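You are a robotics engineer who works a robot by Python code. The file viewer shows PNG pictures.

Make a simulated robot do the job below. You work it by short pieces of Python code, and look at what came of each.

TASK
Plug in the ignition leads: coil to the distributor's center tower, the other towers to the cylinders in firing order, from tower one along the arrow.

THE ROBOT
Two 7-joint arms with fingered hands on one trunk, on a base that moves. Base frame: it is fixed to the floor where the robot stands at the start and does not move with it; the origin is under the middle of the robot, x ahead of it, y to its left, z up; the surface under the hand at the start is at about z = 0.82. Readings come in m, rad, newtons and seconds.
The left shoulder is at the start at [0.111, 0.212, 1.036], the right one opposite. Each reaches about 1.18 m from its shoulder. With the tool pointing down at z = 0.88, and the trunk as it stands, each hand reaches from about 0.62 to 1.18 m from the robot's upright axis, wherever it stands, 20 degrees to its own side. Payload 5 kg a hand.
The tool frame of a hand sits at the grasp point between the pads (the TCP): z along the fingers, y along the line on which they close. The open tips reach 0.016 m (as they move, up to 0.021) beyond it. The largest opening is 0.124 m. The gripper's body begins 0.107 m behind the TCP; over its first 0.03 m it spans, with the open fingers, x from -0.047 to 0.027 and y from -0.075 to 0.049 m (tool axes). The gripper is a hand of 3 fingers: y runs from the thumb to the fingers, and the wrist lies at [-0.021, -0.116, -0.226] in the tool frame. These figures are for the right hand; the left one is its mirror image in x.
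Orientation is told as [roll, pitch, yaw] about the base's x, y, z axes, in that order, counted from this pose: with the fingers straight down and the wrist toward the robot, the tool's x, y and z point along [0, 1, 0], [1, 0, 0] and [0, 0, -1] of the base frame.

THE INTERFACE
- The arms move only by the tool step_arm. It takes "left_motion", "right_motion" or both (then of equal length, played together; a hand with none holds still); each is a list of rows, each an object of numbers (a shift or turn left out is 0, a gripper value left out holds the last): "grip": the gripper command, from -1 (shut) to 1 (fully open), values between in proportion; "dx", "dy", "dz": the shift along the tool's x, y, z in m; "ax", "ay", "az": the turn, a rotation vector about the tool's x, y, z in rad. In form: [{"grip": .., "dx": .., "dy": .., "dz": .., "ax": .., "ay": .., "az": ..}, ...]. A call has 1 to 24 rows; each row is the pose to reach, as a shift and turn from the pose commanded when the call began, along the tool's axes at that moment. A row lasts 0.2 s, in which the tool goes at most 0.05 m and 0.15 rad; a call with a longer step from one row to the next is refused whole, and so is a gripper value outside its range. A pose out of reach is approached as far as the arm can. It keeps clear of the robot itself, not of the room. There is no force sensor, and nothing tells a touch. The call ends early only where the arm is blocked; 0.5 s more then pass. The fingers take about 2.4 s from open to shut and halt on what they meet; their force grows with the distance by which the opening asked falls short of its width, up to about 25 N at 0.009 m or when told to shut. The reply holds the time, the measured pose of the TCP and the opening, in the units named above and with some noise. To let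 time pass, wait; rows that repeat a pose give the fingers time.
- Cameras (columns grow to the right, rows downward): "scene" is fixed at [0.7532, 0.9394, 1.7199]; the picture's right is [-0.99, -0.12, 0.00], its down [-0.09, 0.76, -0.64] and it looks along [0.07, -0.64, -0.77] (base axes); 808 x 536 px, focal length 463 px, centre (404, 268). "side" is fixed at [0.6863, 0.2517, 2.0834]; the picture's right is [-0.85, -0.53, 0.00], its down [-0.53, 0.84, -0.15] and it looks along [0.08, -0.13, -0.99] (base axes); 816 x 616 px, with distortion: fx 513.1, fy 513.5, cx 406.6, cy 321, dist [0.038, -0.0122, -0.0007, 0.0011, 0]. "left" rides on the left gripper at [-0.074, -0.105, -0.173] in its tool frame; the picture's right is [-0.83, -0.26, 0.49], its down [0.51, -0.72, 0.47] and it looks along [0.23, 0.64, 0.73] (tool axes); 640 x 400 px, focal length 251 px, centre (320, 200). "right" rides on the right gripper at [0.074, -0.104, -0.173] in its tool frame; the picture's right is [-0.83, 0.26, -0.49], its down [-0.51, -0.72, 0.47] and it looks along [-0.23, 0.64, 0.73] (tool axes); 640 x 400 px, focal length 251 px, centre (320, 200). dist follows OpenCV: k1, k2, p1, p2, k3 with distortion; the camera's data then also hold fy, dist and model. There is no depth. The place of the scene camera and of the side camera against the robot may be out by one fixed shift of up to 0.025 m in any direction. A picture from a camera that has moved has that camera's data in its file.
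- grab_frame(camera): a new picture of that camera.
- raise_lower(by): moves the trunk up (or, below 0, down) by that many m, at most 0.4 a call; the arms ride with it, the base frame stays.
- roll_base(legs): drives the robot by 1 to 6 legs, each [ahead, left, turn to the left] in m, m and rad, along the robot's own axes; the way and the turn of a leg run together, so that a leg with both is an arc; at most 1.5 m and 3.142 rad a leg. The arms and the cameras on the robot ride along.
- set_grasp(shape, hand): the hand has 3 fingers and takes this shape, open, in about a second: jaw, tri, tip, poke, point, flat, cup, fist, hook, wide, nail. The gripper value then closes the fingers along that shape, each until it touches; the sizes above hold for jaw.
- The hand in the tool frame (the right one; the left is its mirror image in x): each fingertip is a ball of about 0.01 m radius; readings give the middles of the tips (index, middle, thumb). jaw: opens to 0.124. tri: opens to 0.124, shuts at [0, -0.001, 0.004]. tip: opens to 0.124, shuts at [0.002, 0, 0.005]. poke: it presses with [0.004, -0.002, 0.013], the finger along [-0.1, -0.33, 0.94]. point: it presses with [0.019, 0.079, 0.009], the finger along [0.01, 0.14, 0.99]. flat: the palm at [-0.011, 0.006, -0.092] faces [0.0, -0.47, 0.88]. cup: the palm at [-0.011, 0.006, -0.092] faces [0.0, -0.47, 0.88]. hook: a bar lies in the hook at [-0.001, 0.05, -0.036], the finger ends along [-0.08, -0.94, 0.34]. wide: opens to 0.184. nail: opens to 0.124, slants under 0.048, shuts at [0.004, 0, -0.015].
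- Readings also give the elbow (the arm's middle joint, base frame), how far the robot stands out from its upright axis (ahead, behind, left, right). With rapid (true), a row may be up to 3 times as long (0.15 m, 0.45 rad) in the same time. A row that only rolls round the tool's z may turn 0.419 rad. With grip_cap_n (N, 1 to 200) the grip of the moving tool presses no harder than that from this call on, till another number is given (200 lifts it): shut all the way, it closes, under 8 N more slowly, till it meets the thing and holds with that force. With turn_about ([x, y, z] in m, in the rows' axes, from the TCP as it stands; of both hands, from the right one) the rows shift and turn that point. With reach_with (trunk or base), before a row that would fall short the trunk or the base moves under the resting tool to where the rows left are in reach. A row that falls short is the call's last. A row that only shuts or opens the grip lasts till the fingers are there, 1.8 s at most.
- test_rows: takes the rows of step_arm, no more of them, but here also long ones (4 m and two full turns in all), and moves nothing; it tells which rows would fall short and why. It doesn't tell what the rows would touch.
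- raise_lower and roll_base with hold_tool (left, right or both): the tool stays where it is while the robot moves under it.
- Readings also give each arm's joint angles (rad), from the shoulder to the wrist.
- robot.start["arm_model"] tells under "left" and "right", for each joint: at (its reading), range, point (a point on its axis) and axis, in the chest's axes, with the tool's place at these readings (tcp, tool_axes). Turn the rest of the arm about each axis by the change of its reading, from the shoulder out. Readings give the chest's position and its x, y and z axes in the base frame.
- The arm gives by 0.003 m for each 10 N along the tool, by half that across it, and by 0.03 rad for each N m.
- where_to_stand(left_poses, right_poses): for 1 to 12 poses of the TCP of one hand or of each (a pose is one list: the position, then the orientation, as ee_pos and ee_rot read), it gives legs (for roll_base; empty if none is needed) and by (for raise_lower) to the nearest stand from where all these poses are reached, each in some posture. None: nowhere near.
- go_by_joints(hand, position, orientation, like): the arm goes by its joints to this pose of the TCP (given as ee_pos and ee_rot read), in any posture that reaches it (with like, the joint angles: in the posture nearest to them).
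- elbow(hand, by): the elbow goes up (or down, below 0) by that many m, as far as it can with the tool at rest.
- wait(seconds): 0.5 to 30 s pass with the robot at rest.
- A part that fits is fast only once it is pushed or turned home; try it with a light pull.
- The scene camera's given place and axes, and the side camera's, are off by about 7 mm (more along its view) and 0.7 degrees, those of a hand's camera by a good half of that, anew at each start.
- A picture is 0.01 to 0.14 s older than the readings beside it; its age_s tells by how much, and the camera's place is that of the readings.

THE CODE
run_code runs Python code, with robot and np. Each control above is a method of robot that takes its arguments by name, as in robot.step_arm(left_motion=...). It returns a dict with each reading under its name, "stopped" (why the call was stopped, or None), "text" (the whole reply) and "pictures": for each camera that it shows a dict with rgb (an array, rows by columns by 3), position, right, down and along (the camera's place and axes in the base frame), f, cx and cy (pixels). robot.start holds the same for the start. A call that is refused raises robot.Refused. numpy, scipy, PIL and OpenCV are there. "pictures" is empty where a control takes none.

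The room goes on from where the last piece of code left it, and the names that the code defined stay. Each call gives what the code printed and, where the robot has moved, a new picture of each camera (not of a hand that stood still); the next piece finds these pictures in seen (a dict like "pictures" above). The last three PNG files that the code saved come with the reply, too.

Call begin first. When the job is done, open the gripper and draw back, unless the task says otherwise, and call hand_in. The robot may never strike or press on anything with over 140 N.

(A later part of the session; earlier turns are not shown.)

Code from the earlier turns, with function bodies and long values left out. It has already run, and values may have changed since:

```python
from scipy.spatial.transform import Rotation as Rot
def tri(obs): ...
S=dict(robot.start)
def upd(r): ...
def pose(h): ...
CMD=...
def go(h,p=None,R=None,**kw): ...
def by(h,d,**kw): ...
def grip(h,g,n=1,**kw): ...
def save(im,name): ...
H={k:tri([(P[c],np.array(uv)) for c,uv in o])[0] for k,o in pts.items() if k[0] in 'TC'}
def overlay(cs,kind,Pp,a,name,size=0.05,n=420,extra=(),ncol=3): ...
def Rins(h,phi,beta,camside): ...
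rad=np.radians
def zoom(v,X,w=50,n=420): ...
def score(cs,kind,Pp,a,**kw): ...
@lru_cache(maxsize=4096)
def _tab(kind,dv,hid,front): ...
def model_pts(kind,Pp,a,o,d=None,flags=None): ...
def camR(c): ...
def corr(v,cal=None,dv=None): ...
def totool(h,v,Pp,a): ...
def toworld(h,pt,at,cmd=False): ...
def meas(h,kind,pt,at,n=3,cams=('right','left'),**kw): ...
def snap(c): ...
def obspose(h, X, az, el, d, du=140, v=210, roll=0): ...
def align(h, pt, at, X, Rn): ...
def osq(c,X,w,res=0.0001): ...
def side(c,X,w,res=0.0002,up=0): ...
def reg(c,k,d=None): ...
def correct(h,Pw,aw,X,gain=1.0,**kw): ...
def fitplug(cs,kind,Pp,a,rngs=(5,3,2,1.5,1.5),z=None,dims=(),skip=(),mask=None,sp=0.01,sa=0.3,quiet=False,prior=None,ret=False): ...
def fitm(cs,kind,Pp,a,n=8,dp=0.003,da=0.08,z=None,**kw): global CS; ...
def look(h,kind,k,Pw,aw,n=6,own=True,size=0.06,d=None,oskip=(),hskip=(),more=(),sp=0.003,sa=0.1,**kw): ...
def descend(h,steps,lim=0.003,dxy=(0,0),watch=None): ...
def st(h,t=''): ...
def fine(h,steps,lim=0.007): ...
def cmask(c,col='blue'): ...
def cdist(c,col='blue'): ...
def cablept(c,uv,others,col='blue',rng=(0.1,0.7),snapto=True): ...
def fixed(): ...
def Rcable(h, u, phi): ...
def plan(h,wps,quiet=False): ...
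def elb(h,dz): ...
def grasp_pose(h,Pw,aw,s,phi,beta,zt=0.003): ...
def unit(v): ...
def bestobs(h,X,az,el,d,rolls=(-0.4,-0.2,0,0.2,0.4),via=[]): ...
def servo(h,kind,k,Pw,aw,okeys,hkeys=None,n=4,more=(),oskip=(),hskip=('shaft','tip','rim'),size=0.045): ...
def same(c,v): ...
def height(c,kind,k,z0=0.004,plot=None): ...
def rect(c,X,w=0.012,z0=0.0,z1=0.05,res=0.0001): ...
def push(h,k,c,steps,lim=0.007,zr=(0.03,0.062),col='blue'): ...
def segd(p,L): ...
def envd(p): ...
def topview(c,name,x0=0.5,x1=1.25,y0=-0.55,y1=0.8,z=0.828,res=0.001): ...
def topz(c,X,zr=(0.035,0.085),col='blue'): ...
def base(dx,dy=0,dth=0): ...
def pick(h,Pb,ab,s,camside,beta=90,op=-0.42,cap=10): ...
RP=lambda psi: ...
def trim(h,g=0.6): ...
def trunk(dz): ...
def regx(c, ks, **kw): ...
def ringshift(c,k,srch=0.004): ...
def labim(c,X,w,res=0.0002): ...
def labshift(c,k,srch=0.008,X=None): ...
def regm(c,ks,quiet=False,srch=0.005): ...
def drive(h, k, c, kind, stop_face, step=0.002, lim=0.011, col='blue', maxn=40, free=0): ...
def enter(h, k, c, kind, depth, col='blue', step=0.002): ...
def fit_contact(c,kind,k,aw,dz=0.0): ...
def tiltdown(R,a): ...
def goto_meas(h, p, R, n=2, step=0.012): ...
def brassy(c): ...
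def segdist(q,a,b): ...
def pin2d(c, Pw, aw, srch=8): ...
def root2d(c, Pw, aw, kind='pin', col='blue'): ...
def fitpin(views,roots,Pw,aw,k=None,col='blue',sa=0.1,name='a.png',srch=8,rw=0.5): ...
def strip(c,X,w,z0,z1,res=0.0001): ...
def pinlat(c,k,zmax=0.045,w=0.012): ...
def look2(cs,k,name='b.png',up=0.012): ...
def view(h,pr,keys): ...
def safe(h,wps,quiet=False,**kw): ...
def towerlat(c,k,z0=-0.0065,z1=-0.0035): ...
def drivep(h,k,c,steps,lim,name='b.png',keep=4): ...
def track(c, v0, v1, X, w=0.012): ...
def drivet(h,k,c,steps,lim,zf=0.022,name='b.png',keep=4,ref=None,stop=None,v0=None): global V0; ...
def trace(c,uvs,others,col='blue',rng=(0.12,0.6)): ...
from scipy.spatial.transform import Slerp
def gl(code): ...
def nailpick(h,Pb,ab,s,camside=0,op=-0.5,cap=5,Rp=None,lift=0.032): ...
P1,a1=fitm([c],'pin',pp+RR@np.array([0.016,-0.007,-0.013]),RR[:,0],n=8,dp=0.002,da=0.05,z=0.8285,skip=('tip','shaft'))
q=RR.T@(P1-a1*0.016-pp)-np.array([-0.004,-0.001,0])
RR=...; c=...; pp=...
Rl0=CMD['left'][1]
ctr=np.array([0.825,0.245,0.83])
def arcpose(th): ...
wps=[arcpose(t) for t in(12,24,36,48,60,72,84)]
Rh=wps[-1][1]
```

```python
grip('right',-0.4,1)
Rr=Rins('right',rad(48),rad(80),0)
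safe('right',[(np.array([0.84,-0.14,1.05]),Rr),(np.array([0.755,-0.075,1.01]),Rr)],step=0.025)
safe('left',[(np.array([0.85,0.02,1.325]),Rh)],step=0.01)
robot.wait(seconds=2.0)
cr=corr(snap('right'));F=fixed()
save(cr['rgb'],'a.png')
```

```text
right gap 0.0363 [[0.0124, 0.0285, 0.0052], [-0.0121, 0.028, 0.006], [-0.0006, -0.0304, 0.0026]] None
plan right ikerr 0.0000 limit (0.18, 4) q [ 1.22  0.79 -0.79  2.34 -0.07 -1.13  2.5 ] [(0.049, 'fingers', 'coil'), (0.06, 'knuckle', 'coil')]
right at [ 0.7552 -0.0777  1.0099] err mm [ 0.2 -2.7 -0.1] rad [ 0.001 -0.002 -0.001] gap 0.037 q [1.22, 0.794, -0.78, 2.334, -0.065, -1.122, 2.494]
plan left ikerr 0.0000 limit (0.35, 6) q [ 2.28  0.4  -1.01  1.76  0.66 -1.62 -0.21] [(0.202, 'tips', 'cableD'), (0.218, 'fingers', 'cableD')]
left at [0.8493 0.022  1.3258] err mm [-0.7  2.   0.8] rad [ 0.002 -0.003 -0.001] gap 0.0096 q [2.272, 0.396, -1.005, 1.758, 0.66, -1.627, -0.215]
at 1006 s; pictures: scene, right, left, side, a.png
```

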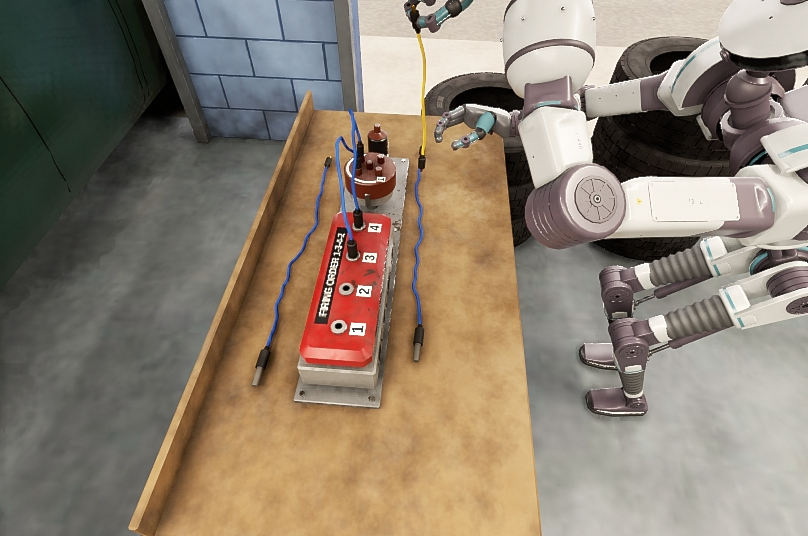

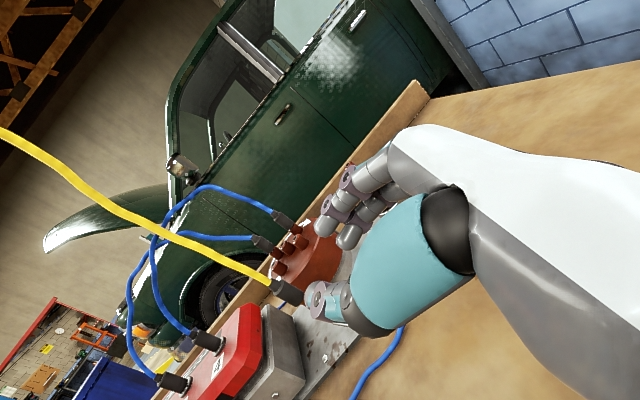

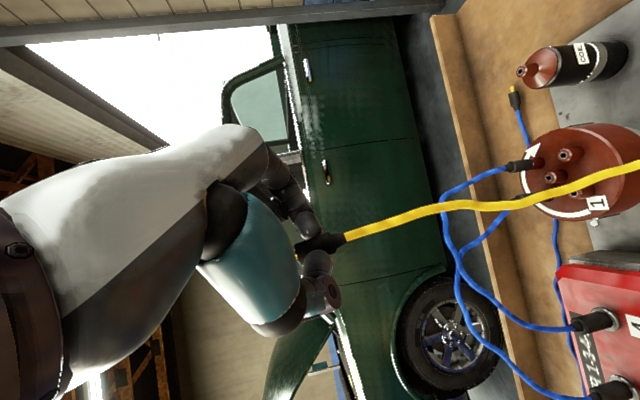

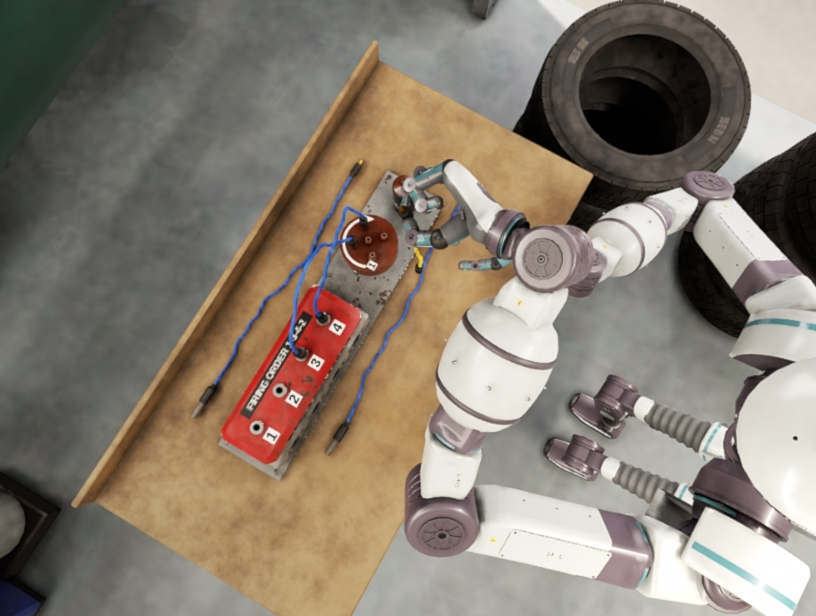

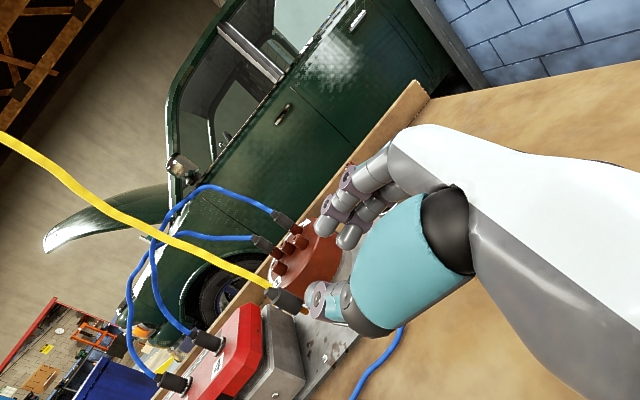

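```python
import time
def rootuv(c,uv0,col='yellow',w=25):
    m=cmask(c,col);ys,xs=np.nonzero(m);q=np.c_[xs,ys].astype(float);q=q[np.linalg.norm(q-uv0,axis=1)<w];u=unit([0.85,0.5]);t=q@u
    return q[t>t.max()-3].mean(0)
for i in range(3):
    out=[]
    for j in range(5):
        v=snap('right');out.append(rootuv(v,np.array([268,287.])))
        upd(robot.wait(seconds=0.5)) if j<4 else None
    print(S['time'],np.round(out,1).tolist(),S['left_finger_gap'])
```

```text
1008.8 [[268.2, 282.9], [268.2, 282.9], [268.2, 282.9], [268.2, 282.9], [268.3, 283.1]] 0.0096
1011.5 [[267.8, 282.9], [266.0, 286.2], [266.5, 284.4], [266.7, 284.9], [266.7, 284.9]] 0.0099
1013.6 [[266.3, 284.7], [266.5, 284.8], [266.7, 284.9], [266.7, 284.9], [266.7, 284.9]] 0.0099
at 1014 s; pictures: scene, side
```

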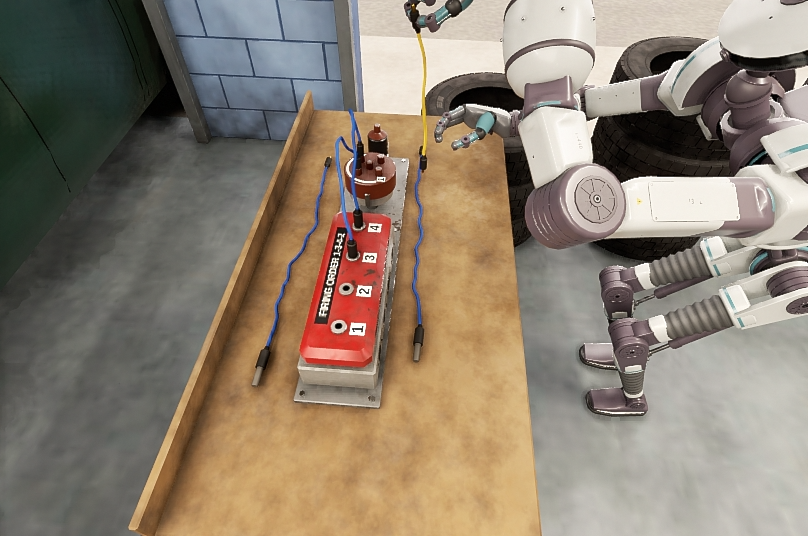

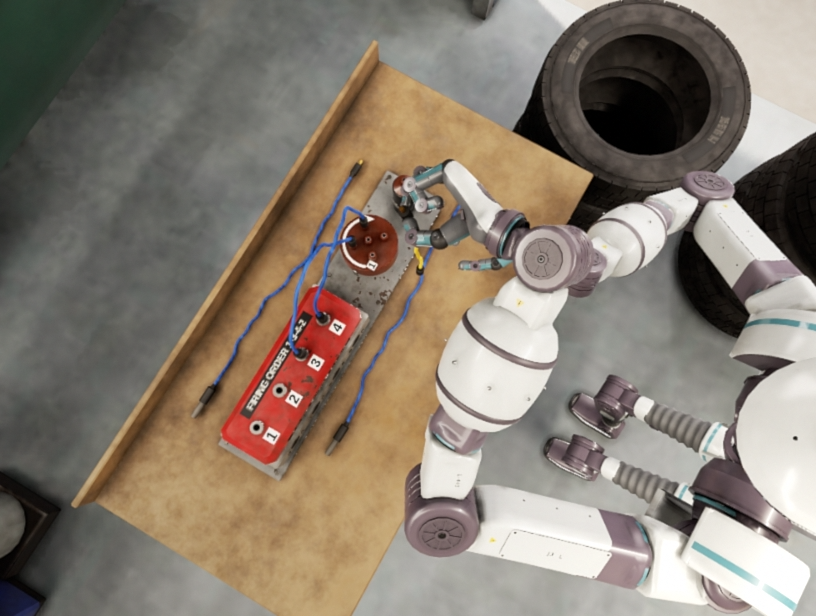

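```python
cr=corr(snap('right'));F=fixed()
Xt,r=tri([(cr,(270,287)),(F[0],(423.5,155))]);Xf,r2=tri([(cr,(299,305)),(F[0],(423,167.5))]);print(Xt,r,Xf,r2,np.linalg.norm(Xt-Xf))
Pb,ab=fitm([cr,dict(F[0],free=0.001),dict(F[1],free=0.002)],'pin',Xf,unit(Xf-Xt),n=8,dp=0.002,da=0.1,sp=0.01,sa=0.3)
overlay(CS,'pin',Pb,ab,'b.png',0.05,n=400)
p,R=grasp_pose('right',Pb,ab,0.017,rad(48),rad(80),zt=0.002)
if safe('right',[(p-R[:,2]*0.045-R[:,0]*0.012,R)],step=0.015):
    robot.wait(seconds=0.5);cr2=corr(snap('right'));F=fixed()
    Pb,ab=fitm([cr2,dict(cr,free=0.001),dict(F[0],free=0.001)],'pin',Pb,ab,n=6,dp=0.002,da=0.04,sp=0.01,sa=0.3)
    overlay(CS,'pin',Pb,ab,'a.png',0.05,n=400)
```

```text
[ 0.8088 -0.0022  1.0102] [array([-0.2, -0.7]), array([0.1, 0.3])] [ 0.808  -0.0021  0.9717] [array([-0.4, -1.5]), array([0.4, 0.5])] 0.03849778648069044
score 85.1 pin P [ 0.8097 -0.0015  0.9733] a [ 0.0067 -0.0005 -1.    ] sd mm [0.7 0.5 0.5] [0.016 0.014 0.01 ] off [[-0.2, 0.6, -0.7], [-1.1, 0.6, -0.2]]
plan right ikerr 0.0000 limit (0.22, 4) q [ 1.23  0.69 -0.84  2.25 -0.15 -1.12  2.49] [(0.076, 'forearm', 'table'), (0.09, 'tips', 'cap')]
right at [ 0.7785 -0.0383  0.9881] err mm [ 1.2 -0.9  1.7] rad [ 0.002 -0.004 -0.002] gap 0.037 q [1.229, 0.689, -0.833, 2.253, -0.148, -1.117, 2.485]
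score 95.6 pin P [ 0.8101 -0.0018  0.9734] a [ 0.0072  0.0001 -1.    ] sd mm [0.8 0.4 0.5] [0.016 0.011 0.01 ] off [[0.1, -0.5, 0.3], [0.3, 0.2, -0.2]]
at 1016 s; pictures: scene, right, side, b.png, a.png
```

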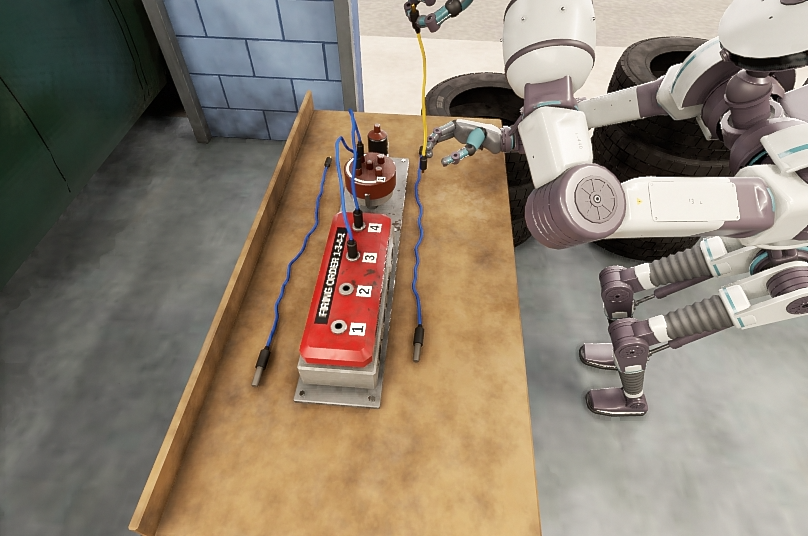

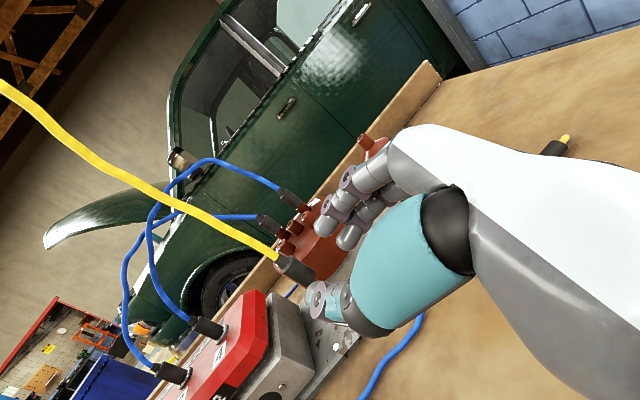

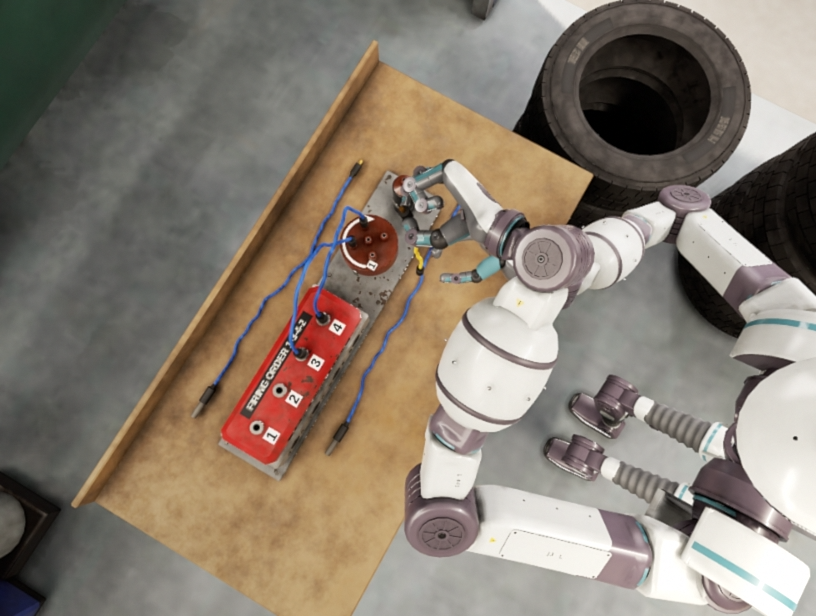

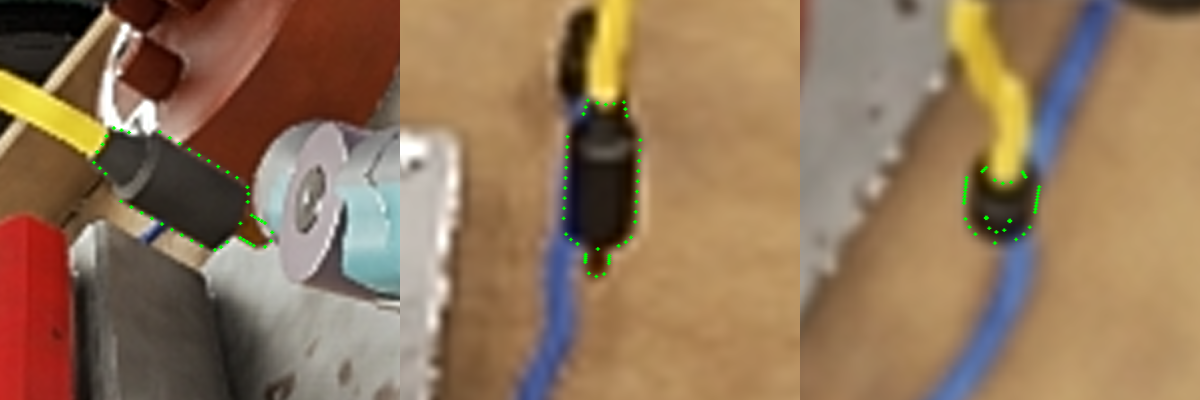

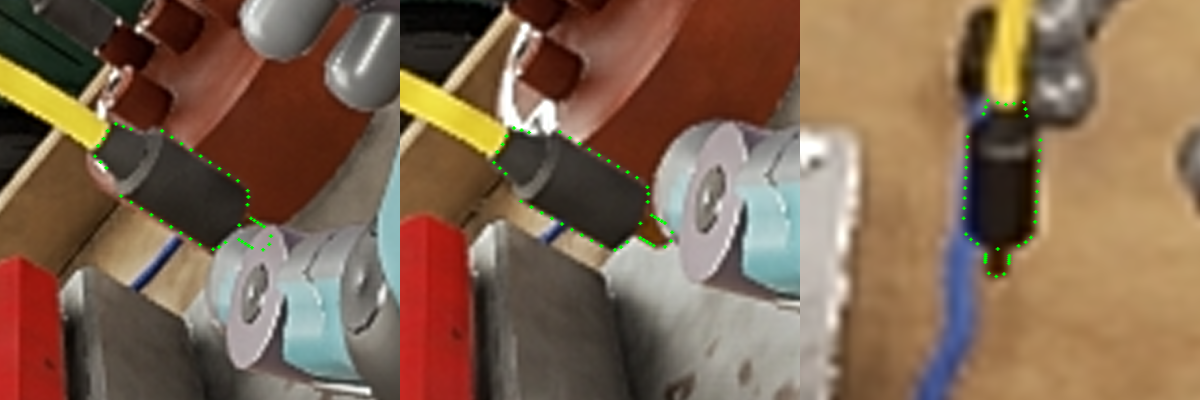

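```python
def hgrasp(h,kind,Pb,ab,s,phi,beta,zt,others,n=2,name='a.png'):
    p,R=grasp_pose(h,Pb,ab,s,rad(phi),rad(beta),zt=zt);want=R.T@(Pb-p)
    go(h,p,R,step=0.012,astep=0.05,quiet=True)
    for i in range(n+1):
        upd(robot.wait(seconds=0.5));c=corr(snap(h));pp,RR=pose(h)
        P3,a3=fitm([c]+[dict(o,free=0.0015) for o in others()],kind,Pb,ab,n=4,dp=0.001,da=0.03,sp=0.003,sa=0.05)
        got=RR.T@(P3-pp);e=got-want;print('in tool',np.round(got,4),np.round(RR.T@a3,3),'off mm',np.round(e*1000,1))
        if (abs(e[0])<0.0013 and abs(e[1])<0.003 and abs(e[2])<0.0015) or i==n or np.linalg.norm(e)>0.008:break
        by(h,RR@e,step=0.003,quiet=True)
    overlay(CS,kind,P3,a3,name,0.05,n=450,extra=[pp+RR@np.array(t) for t in S[h+'_fingertips']])
    return P3,a3,e
P3,a3,e=hgrasp('right','pin',Pb,ab,0.017,48,80,0.002,lambda:[cr2,corr(snap('scene'))])
if np.linalg.norm(e)<0.004:
    grip('right',-1,3,grip_cap_n=8);grip('right',-1,2,grip_cap_n=18)
```

```text
score 88.6 pin P [ 0.8108 -0.002   0.9728] a [ 0.0071 -0.0095 -0.9999] sd mm [0.9 0.4 0.7] [0.016 0.01  0.01 ] off [[-0.3, -0.5, -0.1], [0.7, 0.4, -0.4]]
in tool [-0.0197  0.0003  0.0075] [-0.986  0.004  0.164] off mm [-3.   0.3  2.5]
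score 87.8 pin P [ 0.8098 -0.0014  0.9725] a [-0.0018 -0.0131 -0.9999] sd mm [0.9 0.4 0.7] [0.017 0.011 0.01 ] off [[-0.9, 0.3, -0.5], [-0.7, 0.5, -0.7]]
in tool [-0.0175 -0.0024  0.0029] [-0.988  0.002  0.155] off mm [-0.7 -2.4 -2.1]
score 91.2 pin P [ 0.8101 -0.0003  0.9724] a [ 0.0103  0.0035 -0.9999] sd mm [1.  0.3 0.7] [0.017 0.009 0.01 ] off [[-1.1, 1.0, -0.5], [-0.3, 0.9, -1.0]]
in tool [-0.0146 -0.0011  0.0057] [-0.984 -0.003  0.176] off mm [ 2.1 -1.1  0.8]
right gap 0.0118 [[0.0133, 0.0116, 0.005], [-0.0116, 0.0139, 0.005], [-0.0005, -0.0194, 0.0028]] None
right gap 0.0109 [[0.0133, 0.0116, 0.005], [-0.0116, 0.0139, 0.005], [0.0003, -0.0192, 0.0035]] None
at 1025 s; pictures: scene, right, side, a.png
```

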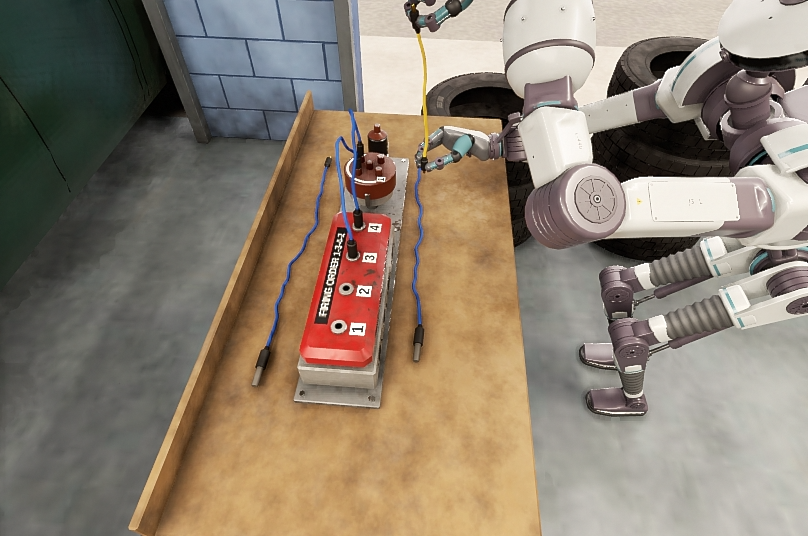

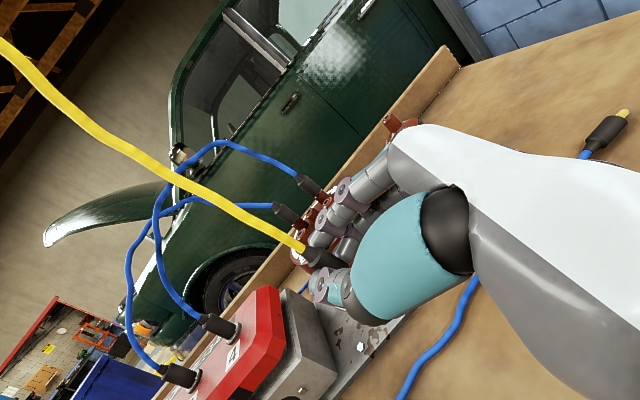

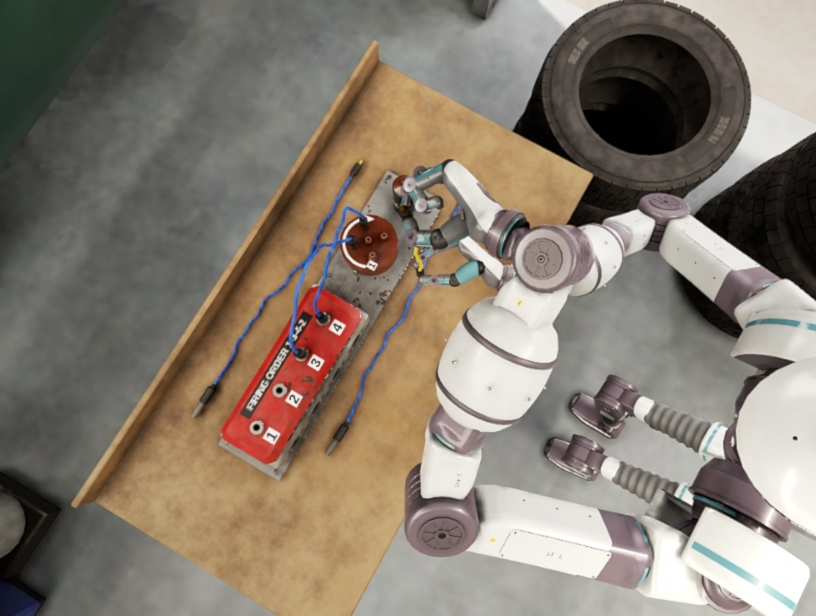

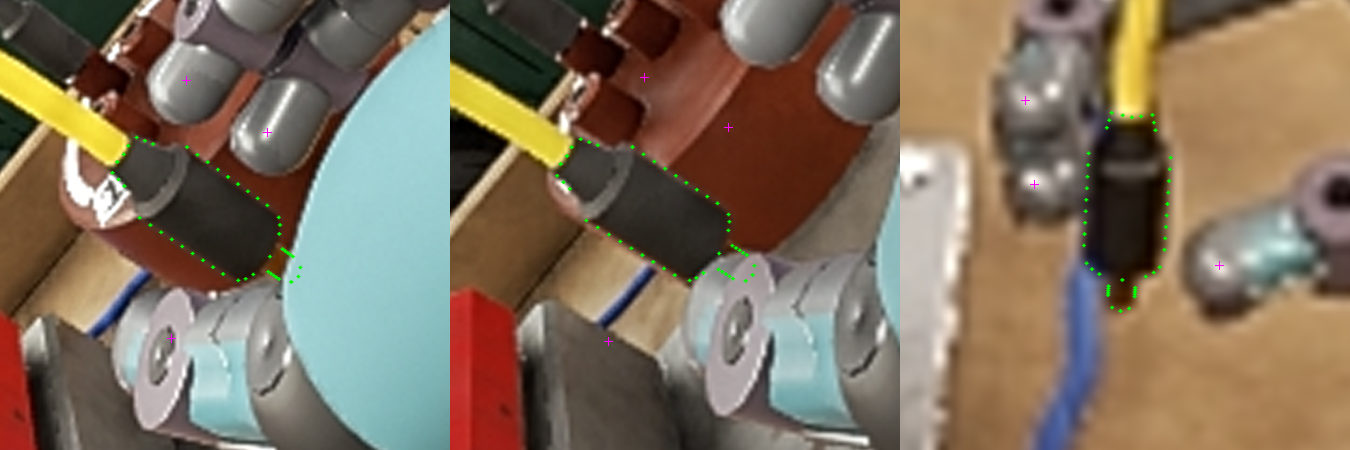

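```python
XC=H['CO']+[0,0,0.008]
VA=obspose('left',XC,rad(183),rad(14),0.35,roll=-0.25);VB=obspose('left',XC,rad(147),rad(17),0.38,roll=-0.2);print(VA[0],VB[0],VB[1][:,0])
Rmid=Slerp([0,1],Rot.from_matrix([Rh,VB[1]]))(0.55).as_matrix()
w1=(np.array([0.84,0.08,1.24]),Slerp([0,1],Rot.from_matrix([Rh,VB[1]]))(0.3).as_matrix());w2=(np.array([0.85,0.07,1.14]),Slerp([0,1],Rot.from_matrix([Rh,VB[1]]))(0.7).as_matrix())
plan('left',[w1,w2,VB,VA])
safe('left',[w1,w2],step=0.015,astep=0.06)
pt=np.array([-0.0148,-0.003,0.0057]);at=unit([-0.984,-0.04,0.176])
p1,R1=align('right',pt,at,H['CO']+[0,0,0.027],Rins('right',rad(55),rad(80),0))
safe('right',[(np.array([0.83,-0.05,1.035]),R1),(p1+[-0.03,0.0,0.015],R1),(p1,R1)],step=0.015,margin=0.005)
print(S['left_finger_gap'],S['right_finger_gap'])
```

```text
[ 0.782  -0.0584  1.0245] [0.8543 0.0341 1.0471] [ 0.3274  0.9356 -0.1323]
plan left ikerr 0.0000 limit (0.34, 6) q [ 1.3   0.07 -0.85  2.07 -0.73 -1.66  0.99] [(0.018, 'forearm', 'table'), (0.069, 'tips', 'towers')]
plan left ikerr 0.0000 limit (0.46, 4) q [ 1.67  0.61 -0.69  2.05  0.48 -1.24  0.46] [(0.082, 'forearm', 'table'), (0.086, 'tips', 'cableD')]
left at [0.849  0.072  1.1421] err mm [-1.   2.   2.1] rad [ 0.006 -0.003 -0.003] gap 0.0093 q [1.684, 0.62, -0.705, 2.056, 0.497, -1.232, 0.463]
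plan right ikerr 0.0000 limit (0.38, 4) q [ 1.48  0.84 -0.84  1.79  0.29 -0.57  2.29] [(0.027, 'tips', 'coil'), (0.033, 'fingers', 'coil')]
right at [ 0.9524 -0.1665  1.0248] err mm [ 2.1 -0.3  1.7] rad [ 0.002 -0.003  0.003] gap 0.0103 q [1.475, 0.833, -0.836, 1.787, 0.293, -0.567, 2.274]
0.0075 0.0103
at 1037 s; pictures: scene, right, left, side
```

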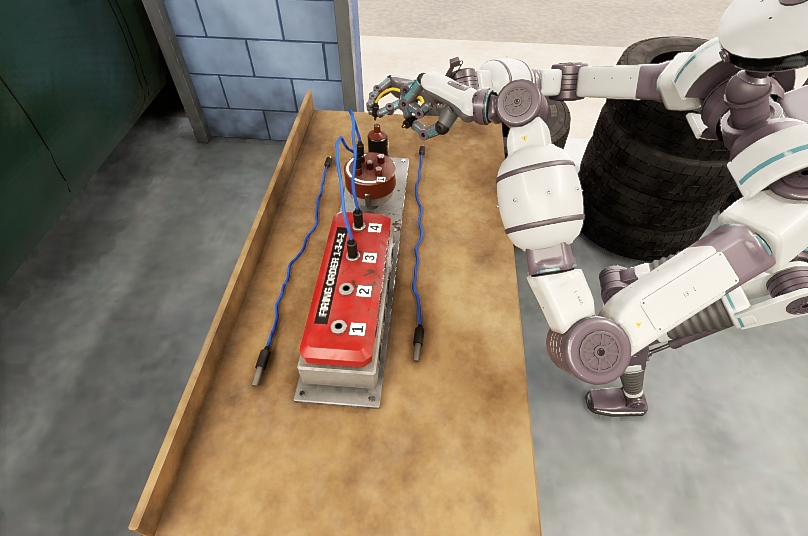

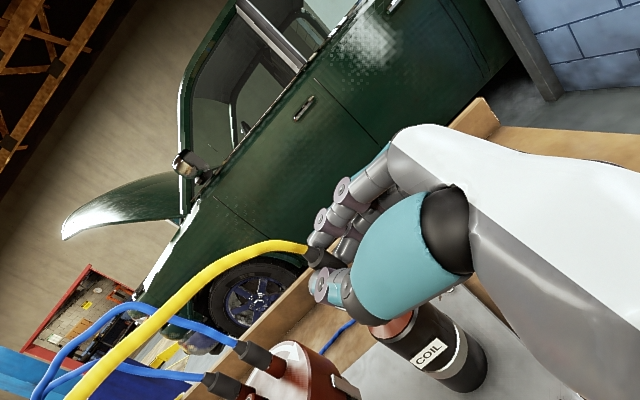

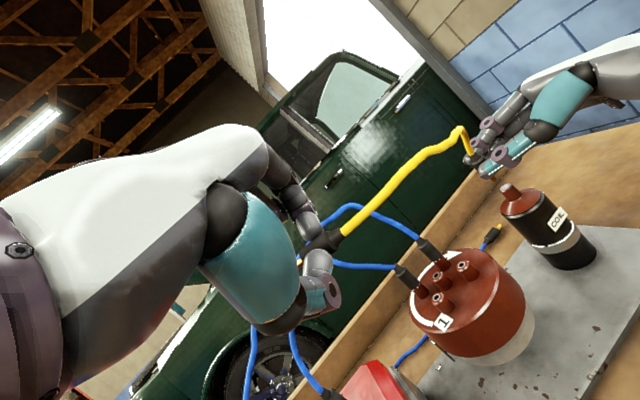

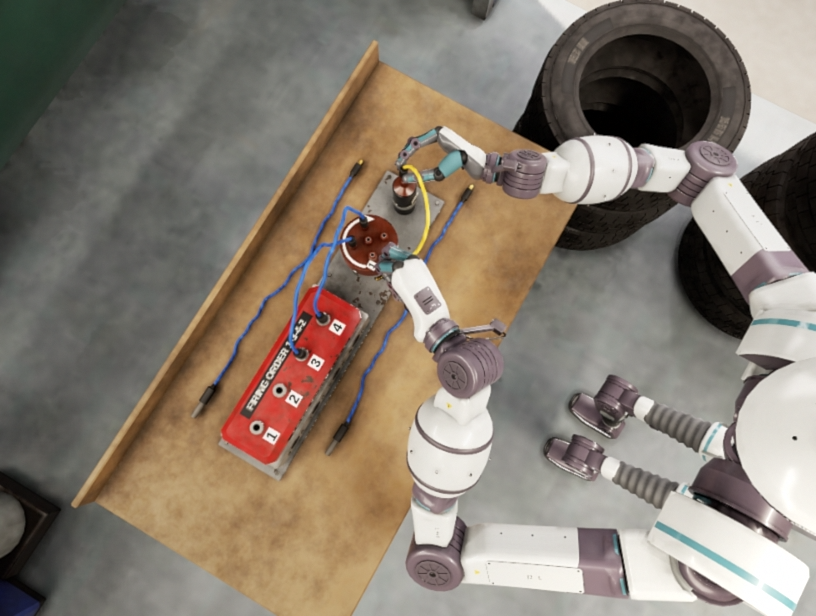

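```python
cB=view('left',VB,['CO','T4','TC'])
print(S['left_finger_gap'])
cA=view('left',VA,['CO'])
d,a=look2([cA,cB],'CO');print(S['left_finger_gap'],S['right_finger_gap'])
```

```text
plan left ikerr 0.0000 limit (0.44, 4) q [ 1.37  0.53 -0.61  2.07  0.25 -1.01  0.76] [(0.036, 'forearm', 'table'), (0.069, 'tips', 'towers')]
left at [0.8534 0.0376 1.0492] err mm [-0.9  3.5  2.1] rad [0.004 0.002 0.004] gap 0.0073 q [1.372, 0.534, -0.609, 2.075, 0.255, -1.016, 0.763]
regm left [ 0.  -1.3  0.4 -2.6 -0.9 -2.8] res px [-0.  -0.  -0.1  0.   0.1 -0. ]
0.0073
plan left ikerr 0.0000 limit (0.32, 6) q [ 1.32  0.08 -0.87  2.07 -0.71 -1.68  1.  ] [(0.015, 'forearm', 'table'), (0.071, 'tips', 'towers')]
left at [ 0.7823 -0.0585  1.0254] err mm [ 0.3 -0.1  0.9] rad [-0.002 -0.001 -0.002] gap 0.0071 q [1.321, 0.087, -0.869, 2.07, -0.709, -1.684, 1.007]
regm left [ 0.1 -0.3  0.3 -0.2 -0.7 -0.9] res px [ 0. -0.]
  tower 0.05 r 9.1 {'top': 25.0, 'bot': 18.1, 'u': -4.9, 'sl': 0.03}
  tower -0.52 r 8.4 {'top': 26.5, 'bot': 16.6, 'u': -8.54, 'sl': 0.08}
tip offset mm [6.8  5.29] lean [0.092 0.032] lat [-4.98 -8.16]
0.0071 0.0102
at 1046 s; pictures: scene, left, side, b.png
```

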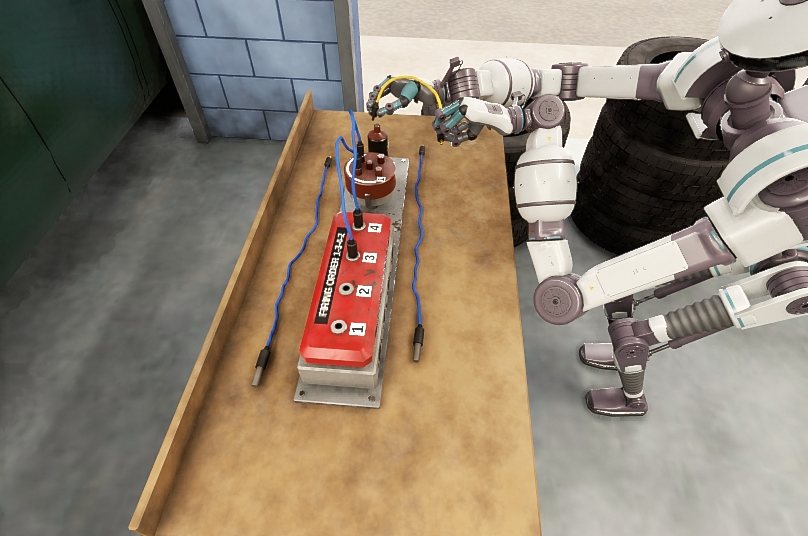

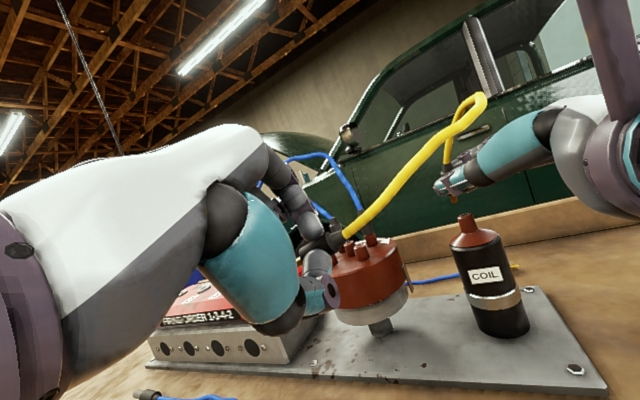

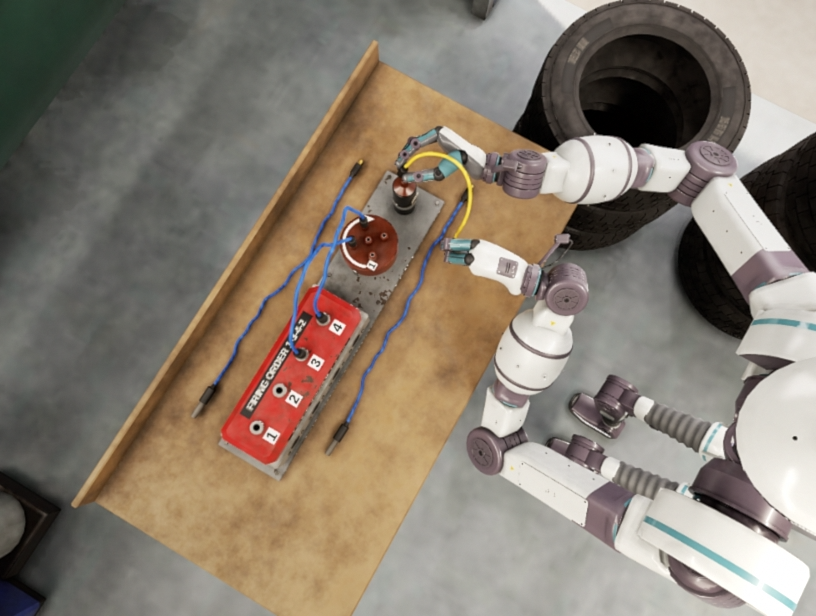

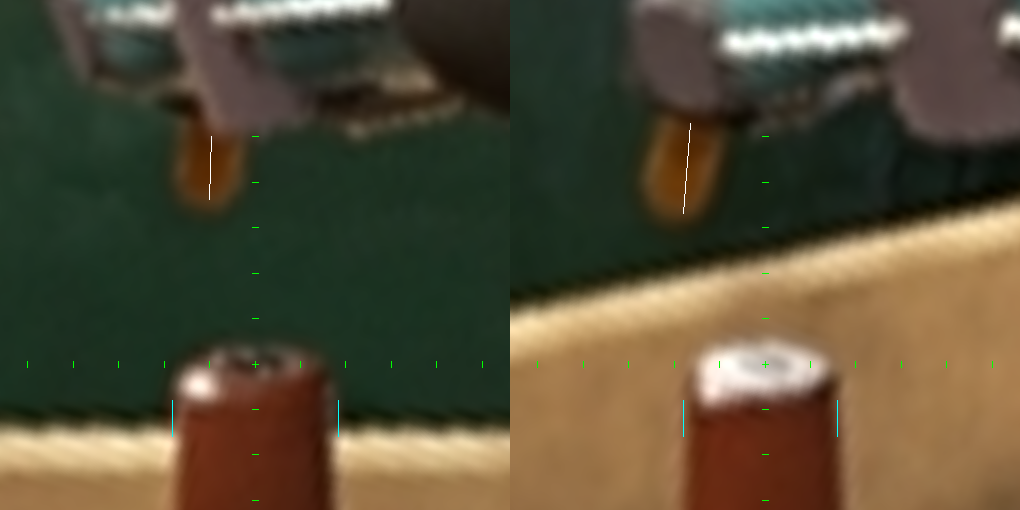

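```python
cO=corr(snap('right'));pp,RR=pose('right')
Pw=H['CO']+[0.006,0.0045,0.031];aw=unit([0.13,0.07,-1])
Pw,aw=fitpin([cA,cB],[cO,cA],Pw,aw,'CO',col='yellow',rw=0.7,srch=5)
print('tool',RR.T@(Pw-pp),RR.T@aw,S['right_fingertips'])
```

```text
pin face [ 0.9616 -0.1577  1.0103] a [-0.202  0.065 -0.977] sd mm [0.5 0.2 0.3] [0.052 0.016] res [-0.8 -0.5 -4.8  0.7 -0.6  3.9  3.8  5.3 -0.7 -2.1] [(np.float64(0.98), 23, 0.29), (np.float64(1.25), 34, 0.21)]
tip-hole [ 8.5  5.6 15.3]
tool [-0.0123  0.0017  0.015 ] [-0.9644 -0.2429  0.1044] [[0.0124, 0.0113, 0.0057], [-0.0122, 0.0129, 0.0036], [-0.0002, -0.0184, 0.0031]]
at 1046 s; pictures: a.png
```

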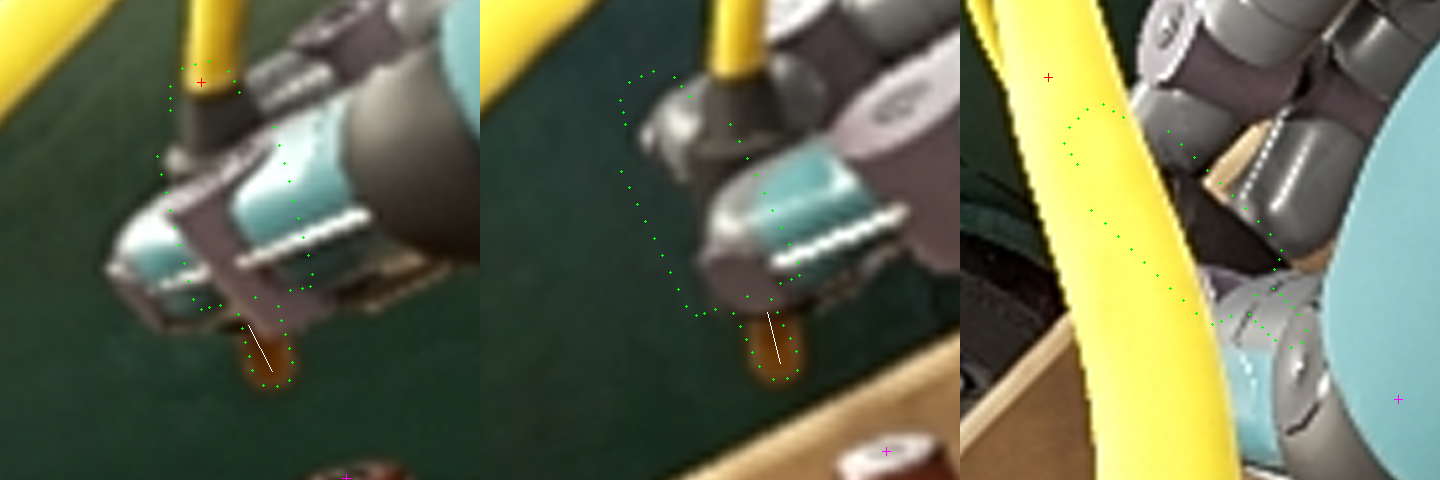

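```python
Pw=H['CO']+[0.005,0.004,0.031];aw=unit([0.2,0.1,-1])
Pw,aw=fitpin([cA,cB],[cA,cB],Pw,aw,'CO',col='yellow',rw=0.5,srch=5,sa=0.2)
print('tool',RR.T@(Pw-pp),RR.T@aw)
```

```text
pin face [ 0.9562 -0.1577  1.0099] a [ 0.239  0.069 -0.969] sd mm [0.5 0.2 0.3] [0.025 0.012] res [-0.4  0.3 -3.8  0.1 -0.  -0.4 -1.4  0.1  0.1 -0.1] [(np.float64(0.99), 23, 0.28), (np.float64(1.22), 34, 0.22)]
tip-hole [ 9.7  5.6 15. ]
tool [-0.0131 -0.0027  0.012 ] [-0.9267  0.1168  0.3572]
at 1046 s; pictures: a.png
```

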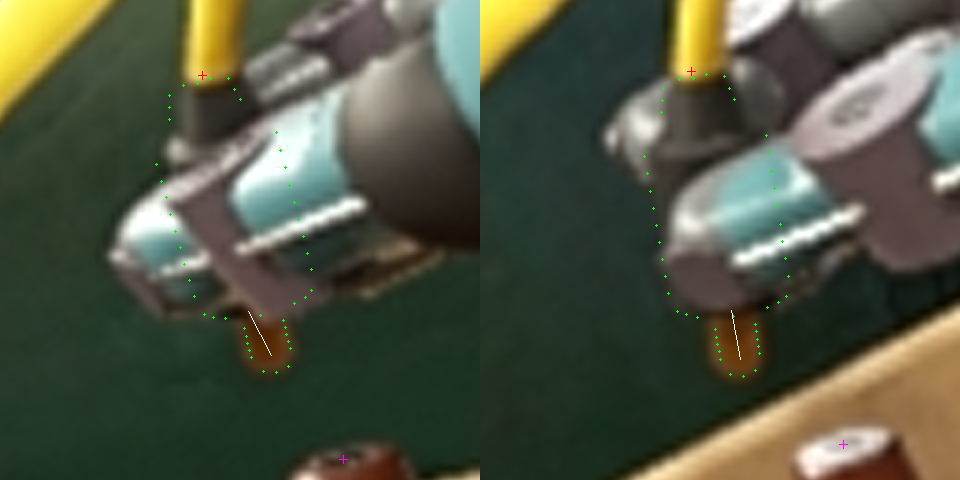

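```python
aw=unit([0.21,0.09,-0.97]);Pw=H['CO']+[0.0085,0.0054,0.0152]-aw*0.015
Pw,aw=correct('right',Pw,aw,H['CO']+[0,0,0.030],quiet=True)
by('right',[0,0,-0.008],step=0.003);Pw=Pw-[0,0,0.008]
cA=view('left',VA,['CO']);cB=view('left',VB,['CO','T4','TC'])
d,a=look2([cA,cB],'CO')
Pw,aw=fitpin([cA,cB],[cA,cB],Pw,aw,'CO',col='yellow',rw=0.5,srch=5,sa=0.2)
print(S['left_finger_gap'],S['right_finger_gap'])
```

```text
right at [ 0.9488 -0.1706  1.019 ] err mm [ 1.  -1.6  2.3] rad [ 0.001 -0.003  0.007] gap 0.0102 q [1.656, 0.883, -0.983, 1.789, 0.611, -0.749, 2.121]
regm left [ 0.1 -0.2  0.2 -0.1 -0.6 -0.6] res px [ 0. -0.]
plan left ikerr 0.0000 limit (0.37, 4) q [ 1.38  0.54 -0.62  2.07  0.26 -1.01  0.77] [(0.015, 'forearm', 'table'), (0.069, 'tips', 'towers')]
left at [0.8542 0.0353 1.0491] err mm [-0.1  1.2  2. ] rad [-0.003  0.003  0.001] gap 0.0072 q [1.37, 0.531, -0.607, 2.073, 0.257, -1.011, 0.766]
regm left [-1.3 -0.1  0.3 -2.7  0.7 -1.8] res px [ 0.1 -0.1 -0.  -0.1 -0.   0.2]
  tower 0.05 r 9.2 {'top': 18.9, 'bot': 7.4, 'u': -0.5, 'sl': 0.01}
  tower 0.21 r 8.6 {'top': 18.8, 'bot': 7.9, 'u': -0.61, 'sl': 0.26}
tip offset mm [1.49 0.65] lean [0.425 0.033] lat [-0.58 -1.36]
pin face [ 0.9497 -0.162   1.0027] a [ 0.106  0.012 -0.994] sd mm [0.5 0.2 0.3] [0.028 0.013] res [-0.1 -0.7 -0.2  0.   0.9  0.3 -0.2 -0.2  0.1  0. ] [(np.float64(1.14), 39, 0.12), (np.float64(1.12), 39, 0.24)]
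tip-hole [1.3 0.5 7.4]
0.0072 0.0102
at 1053 s; pictures: scene, right, left, side, b.png, a.png
```

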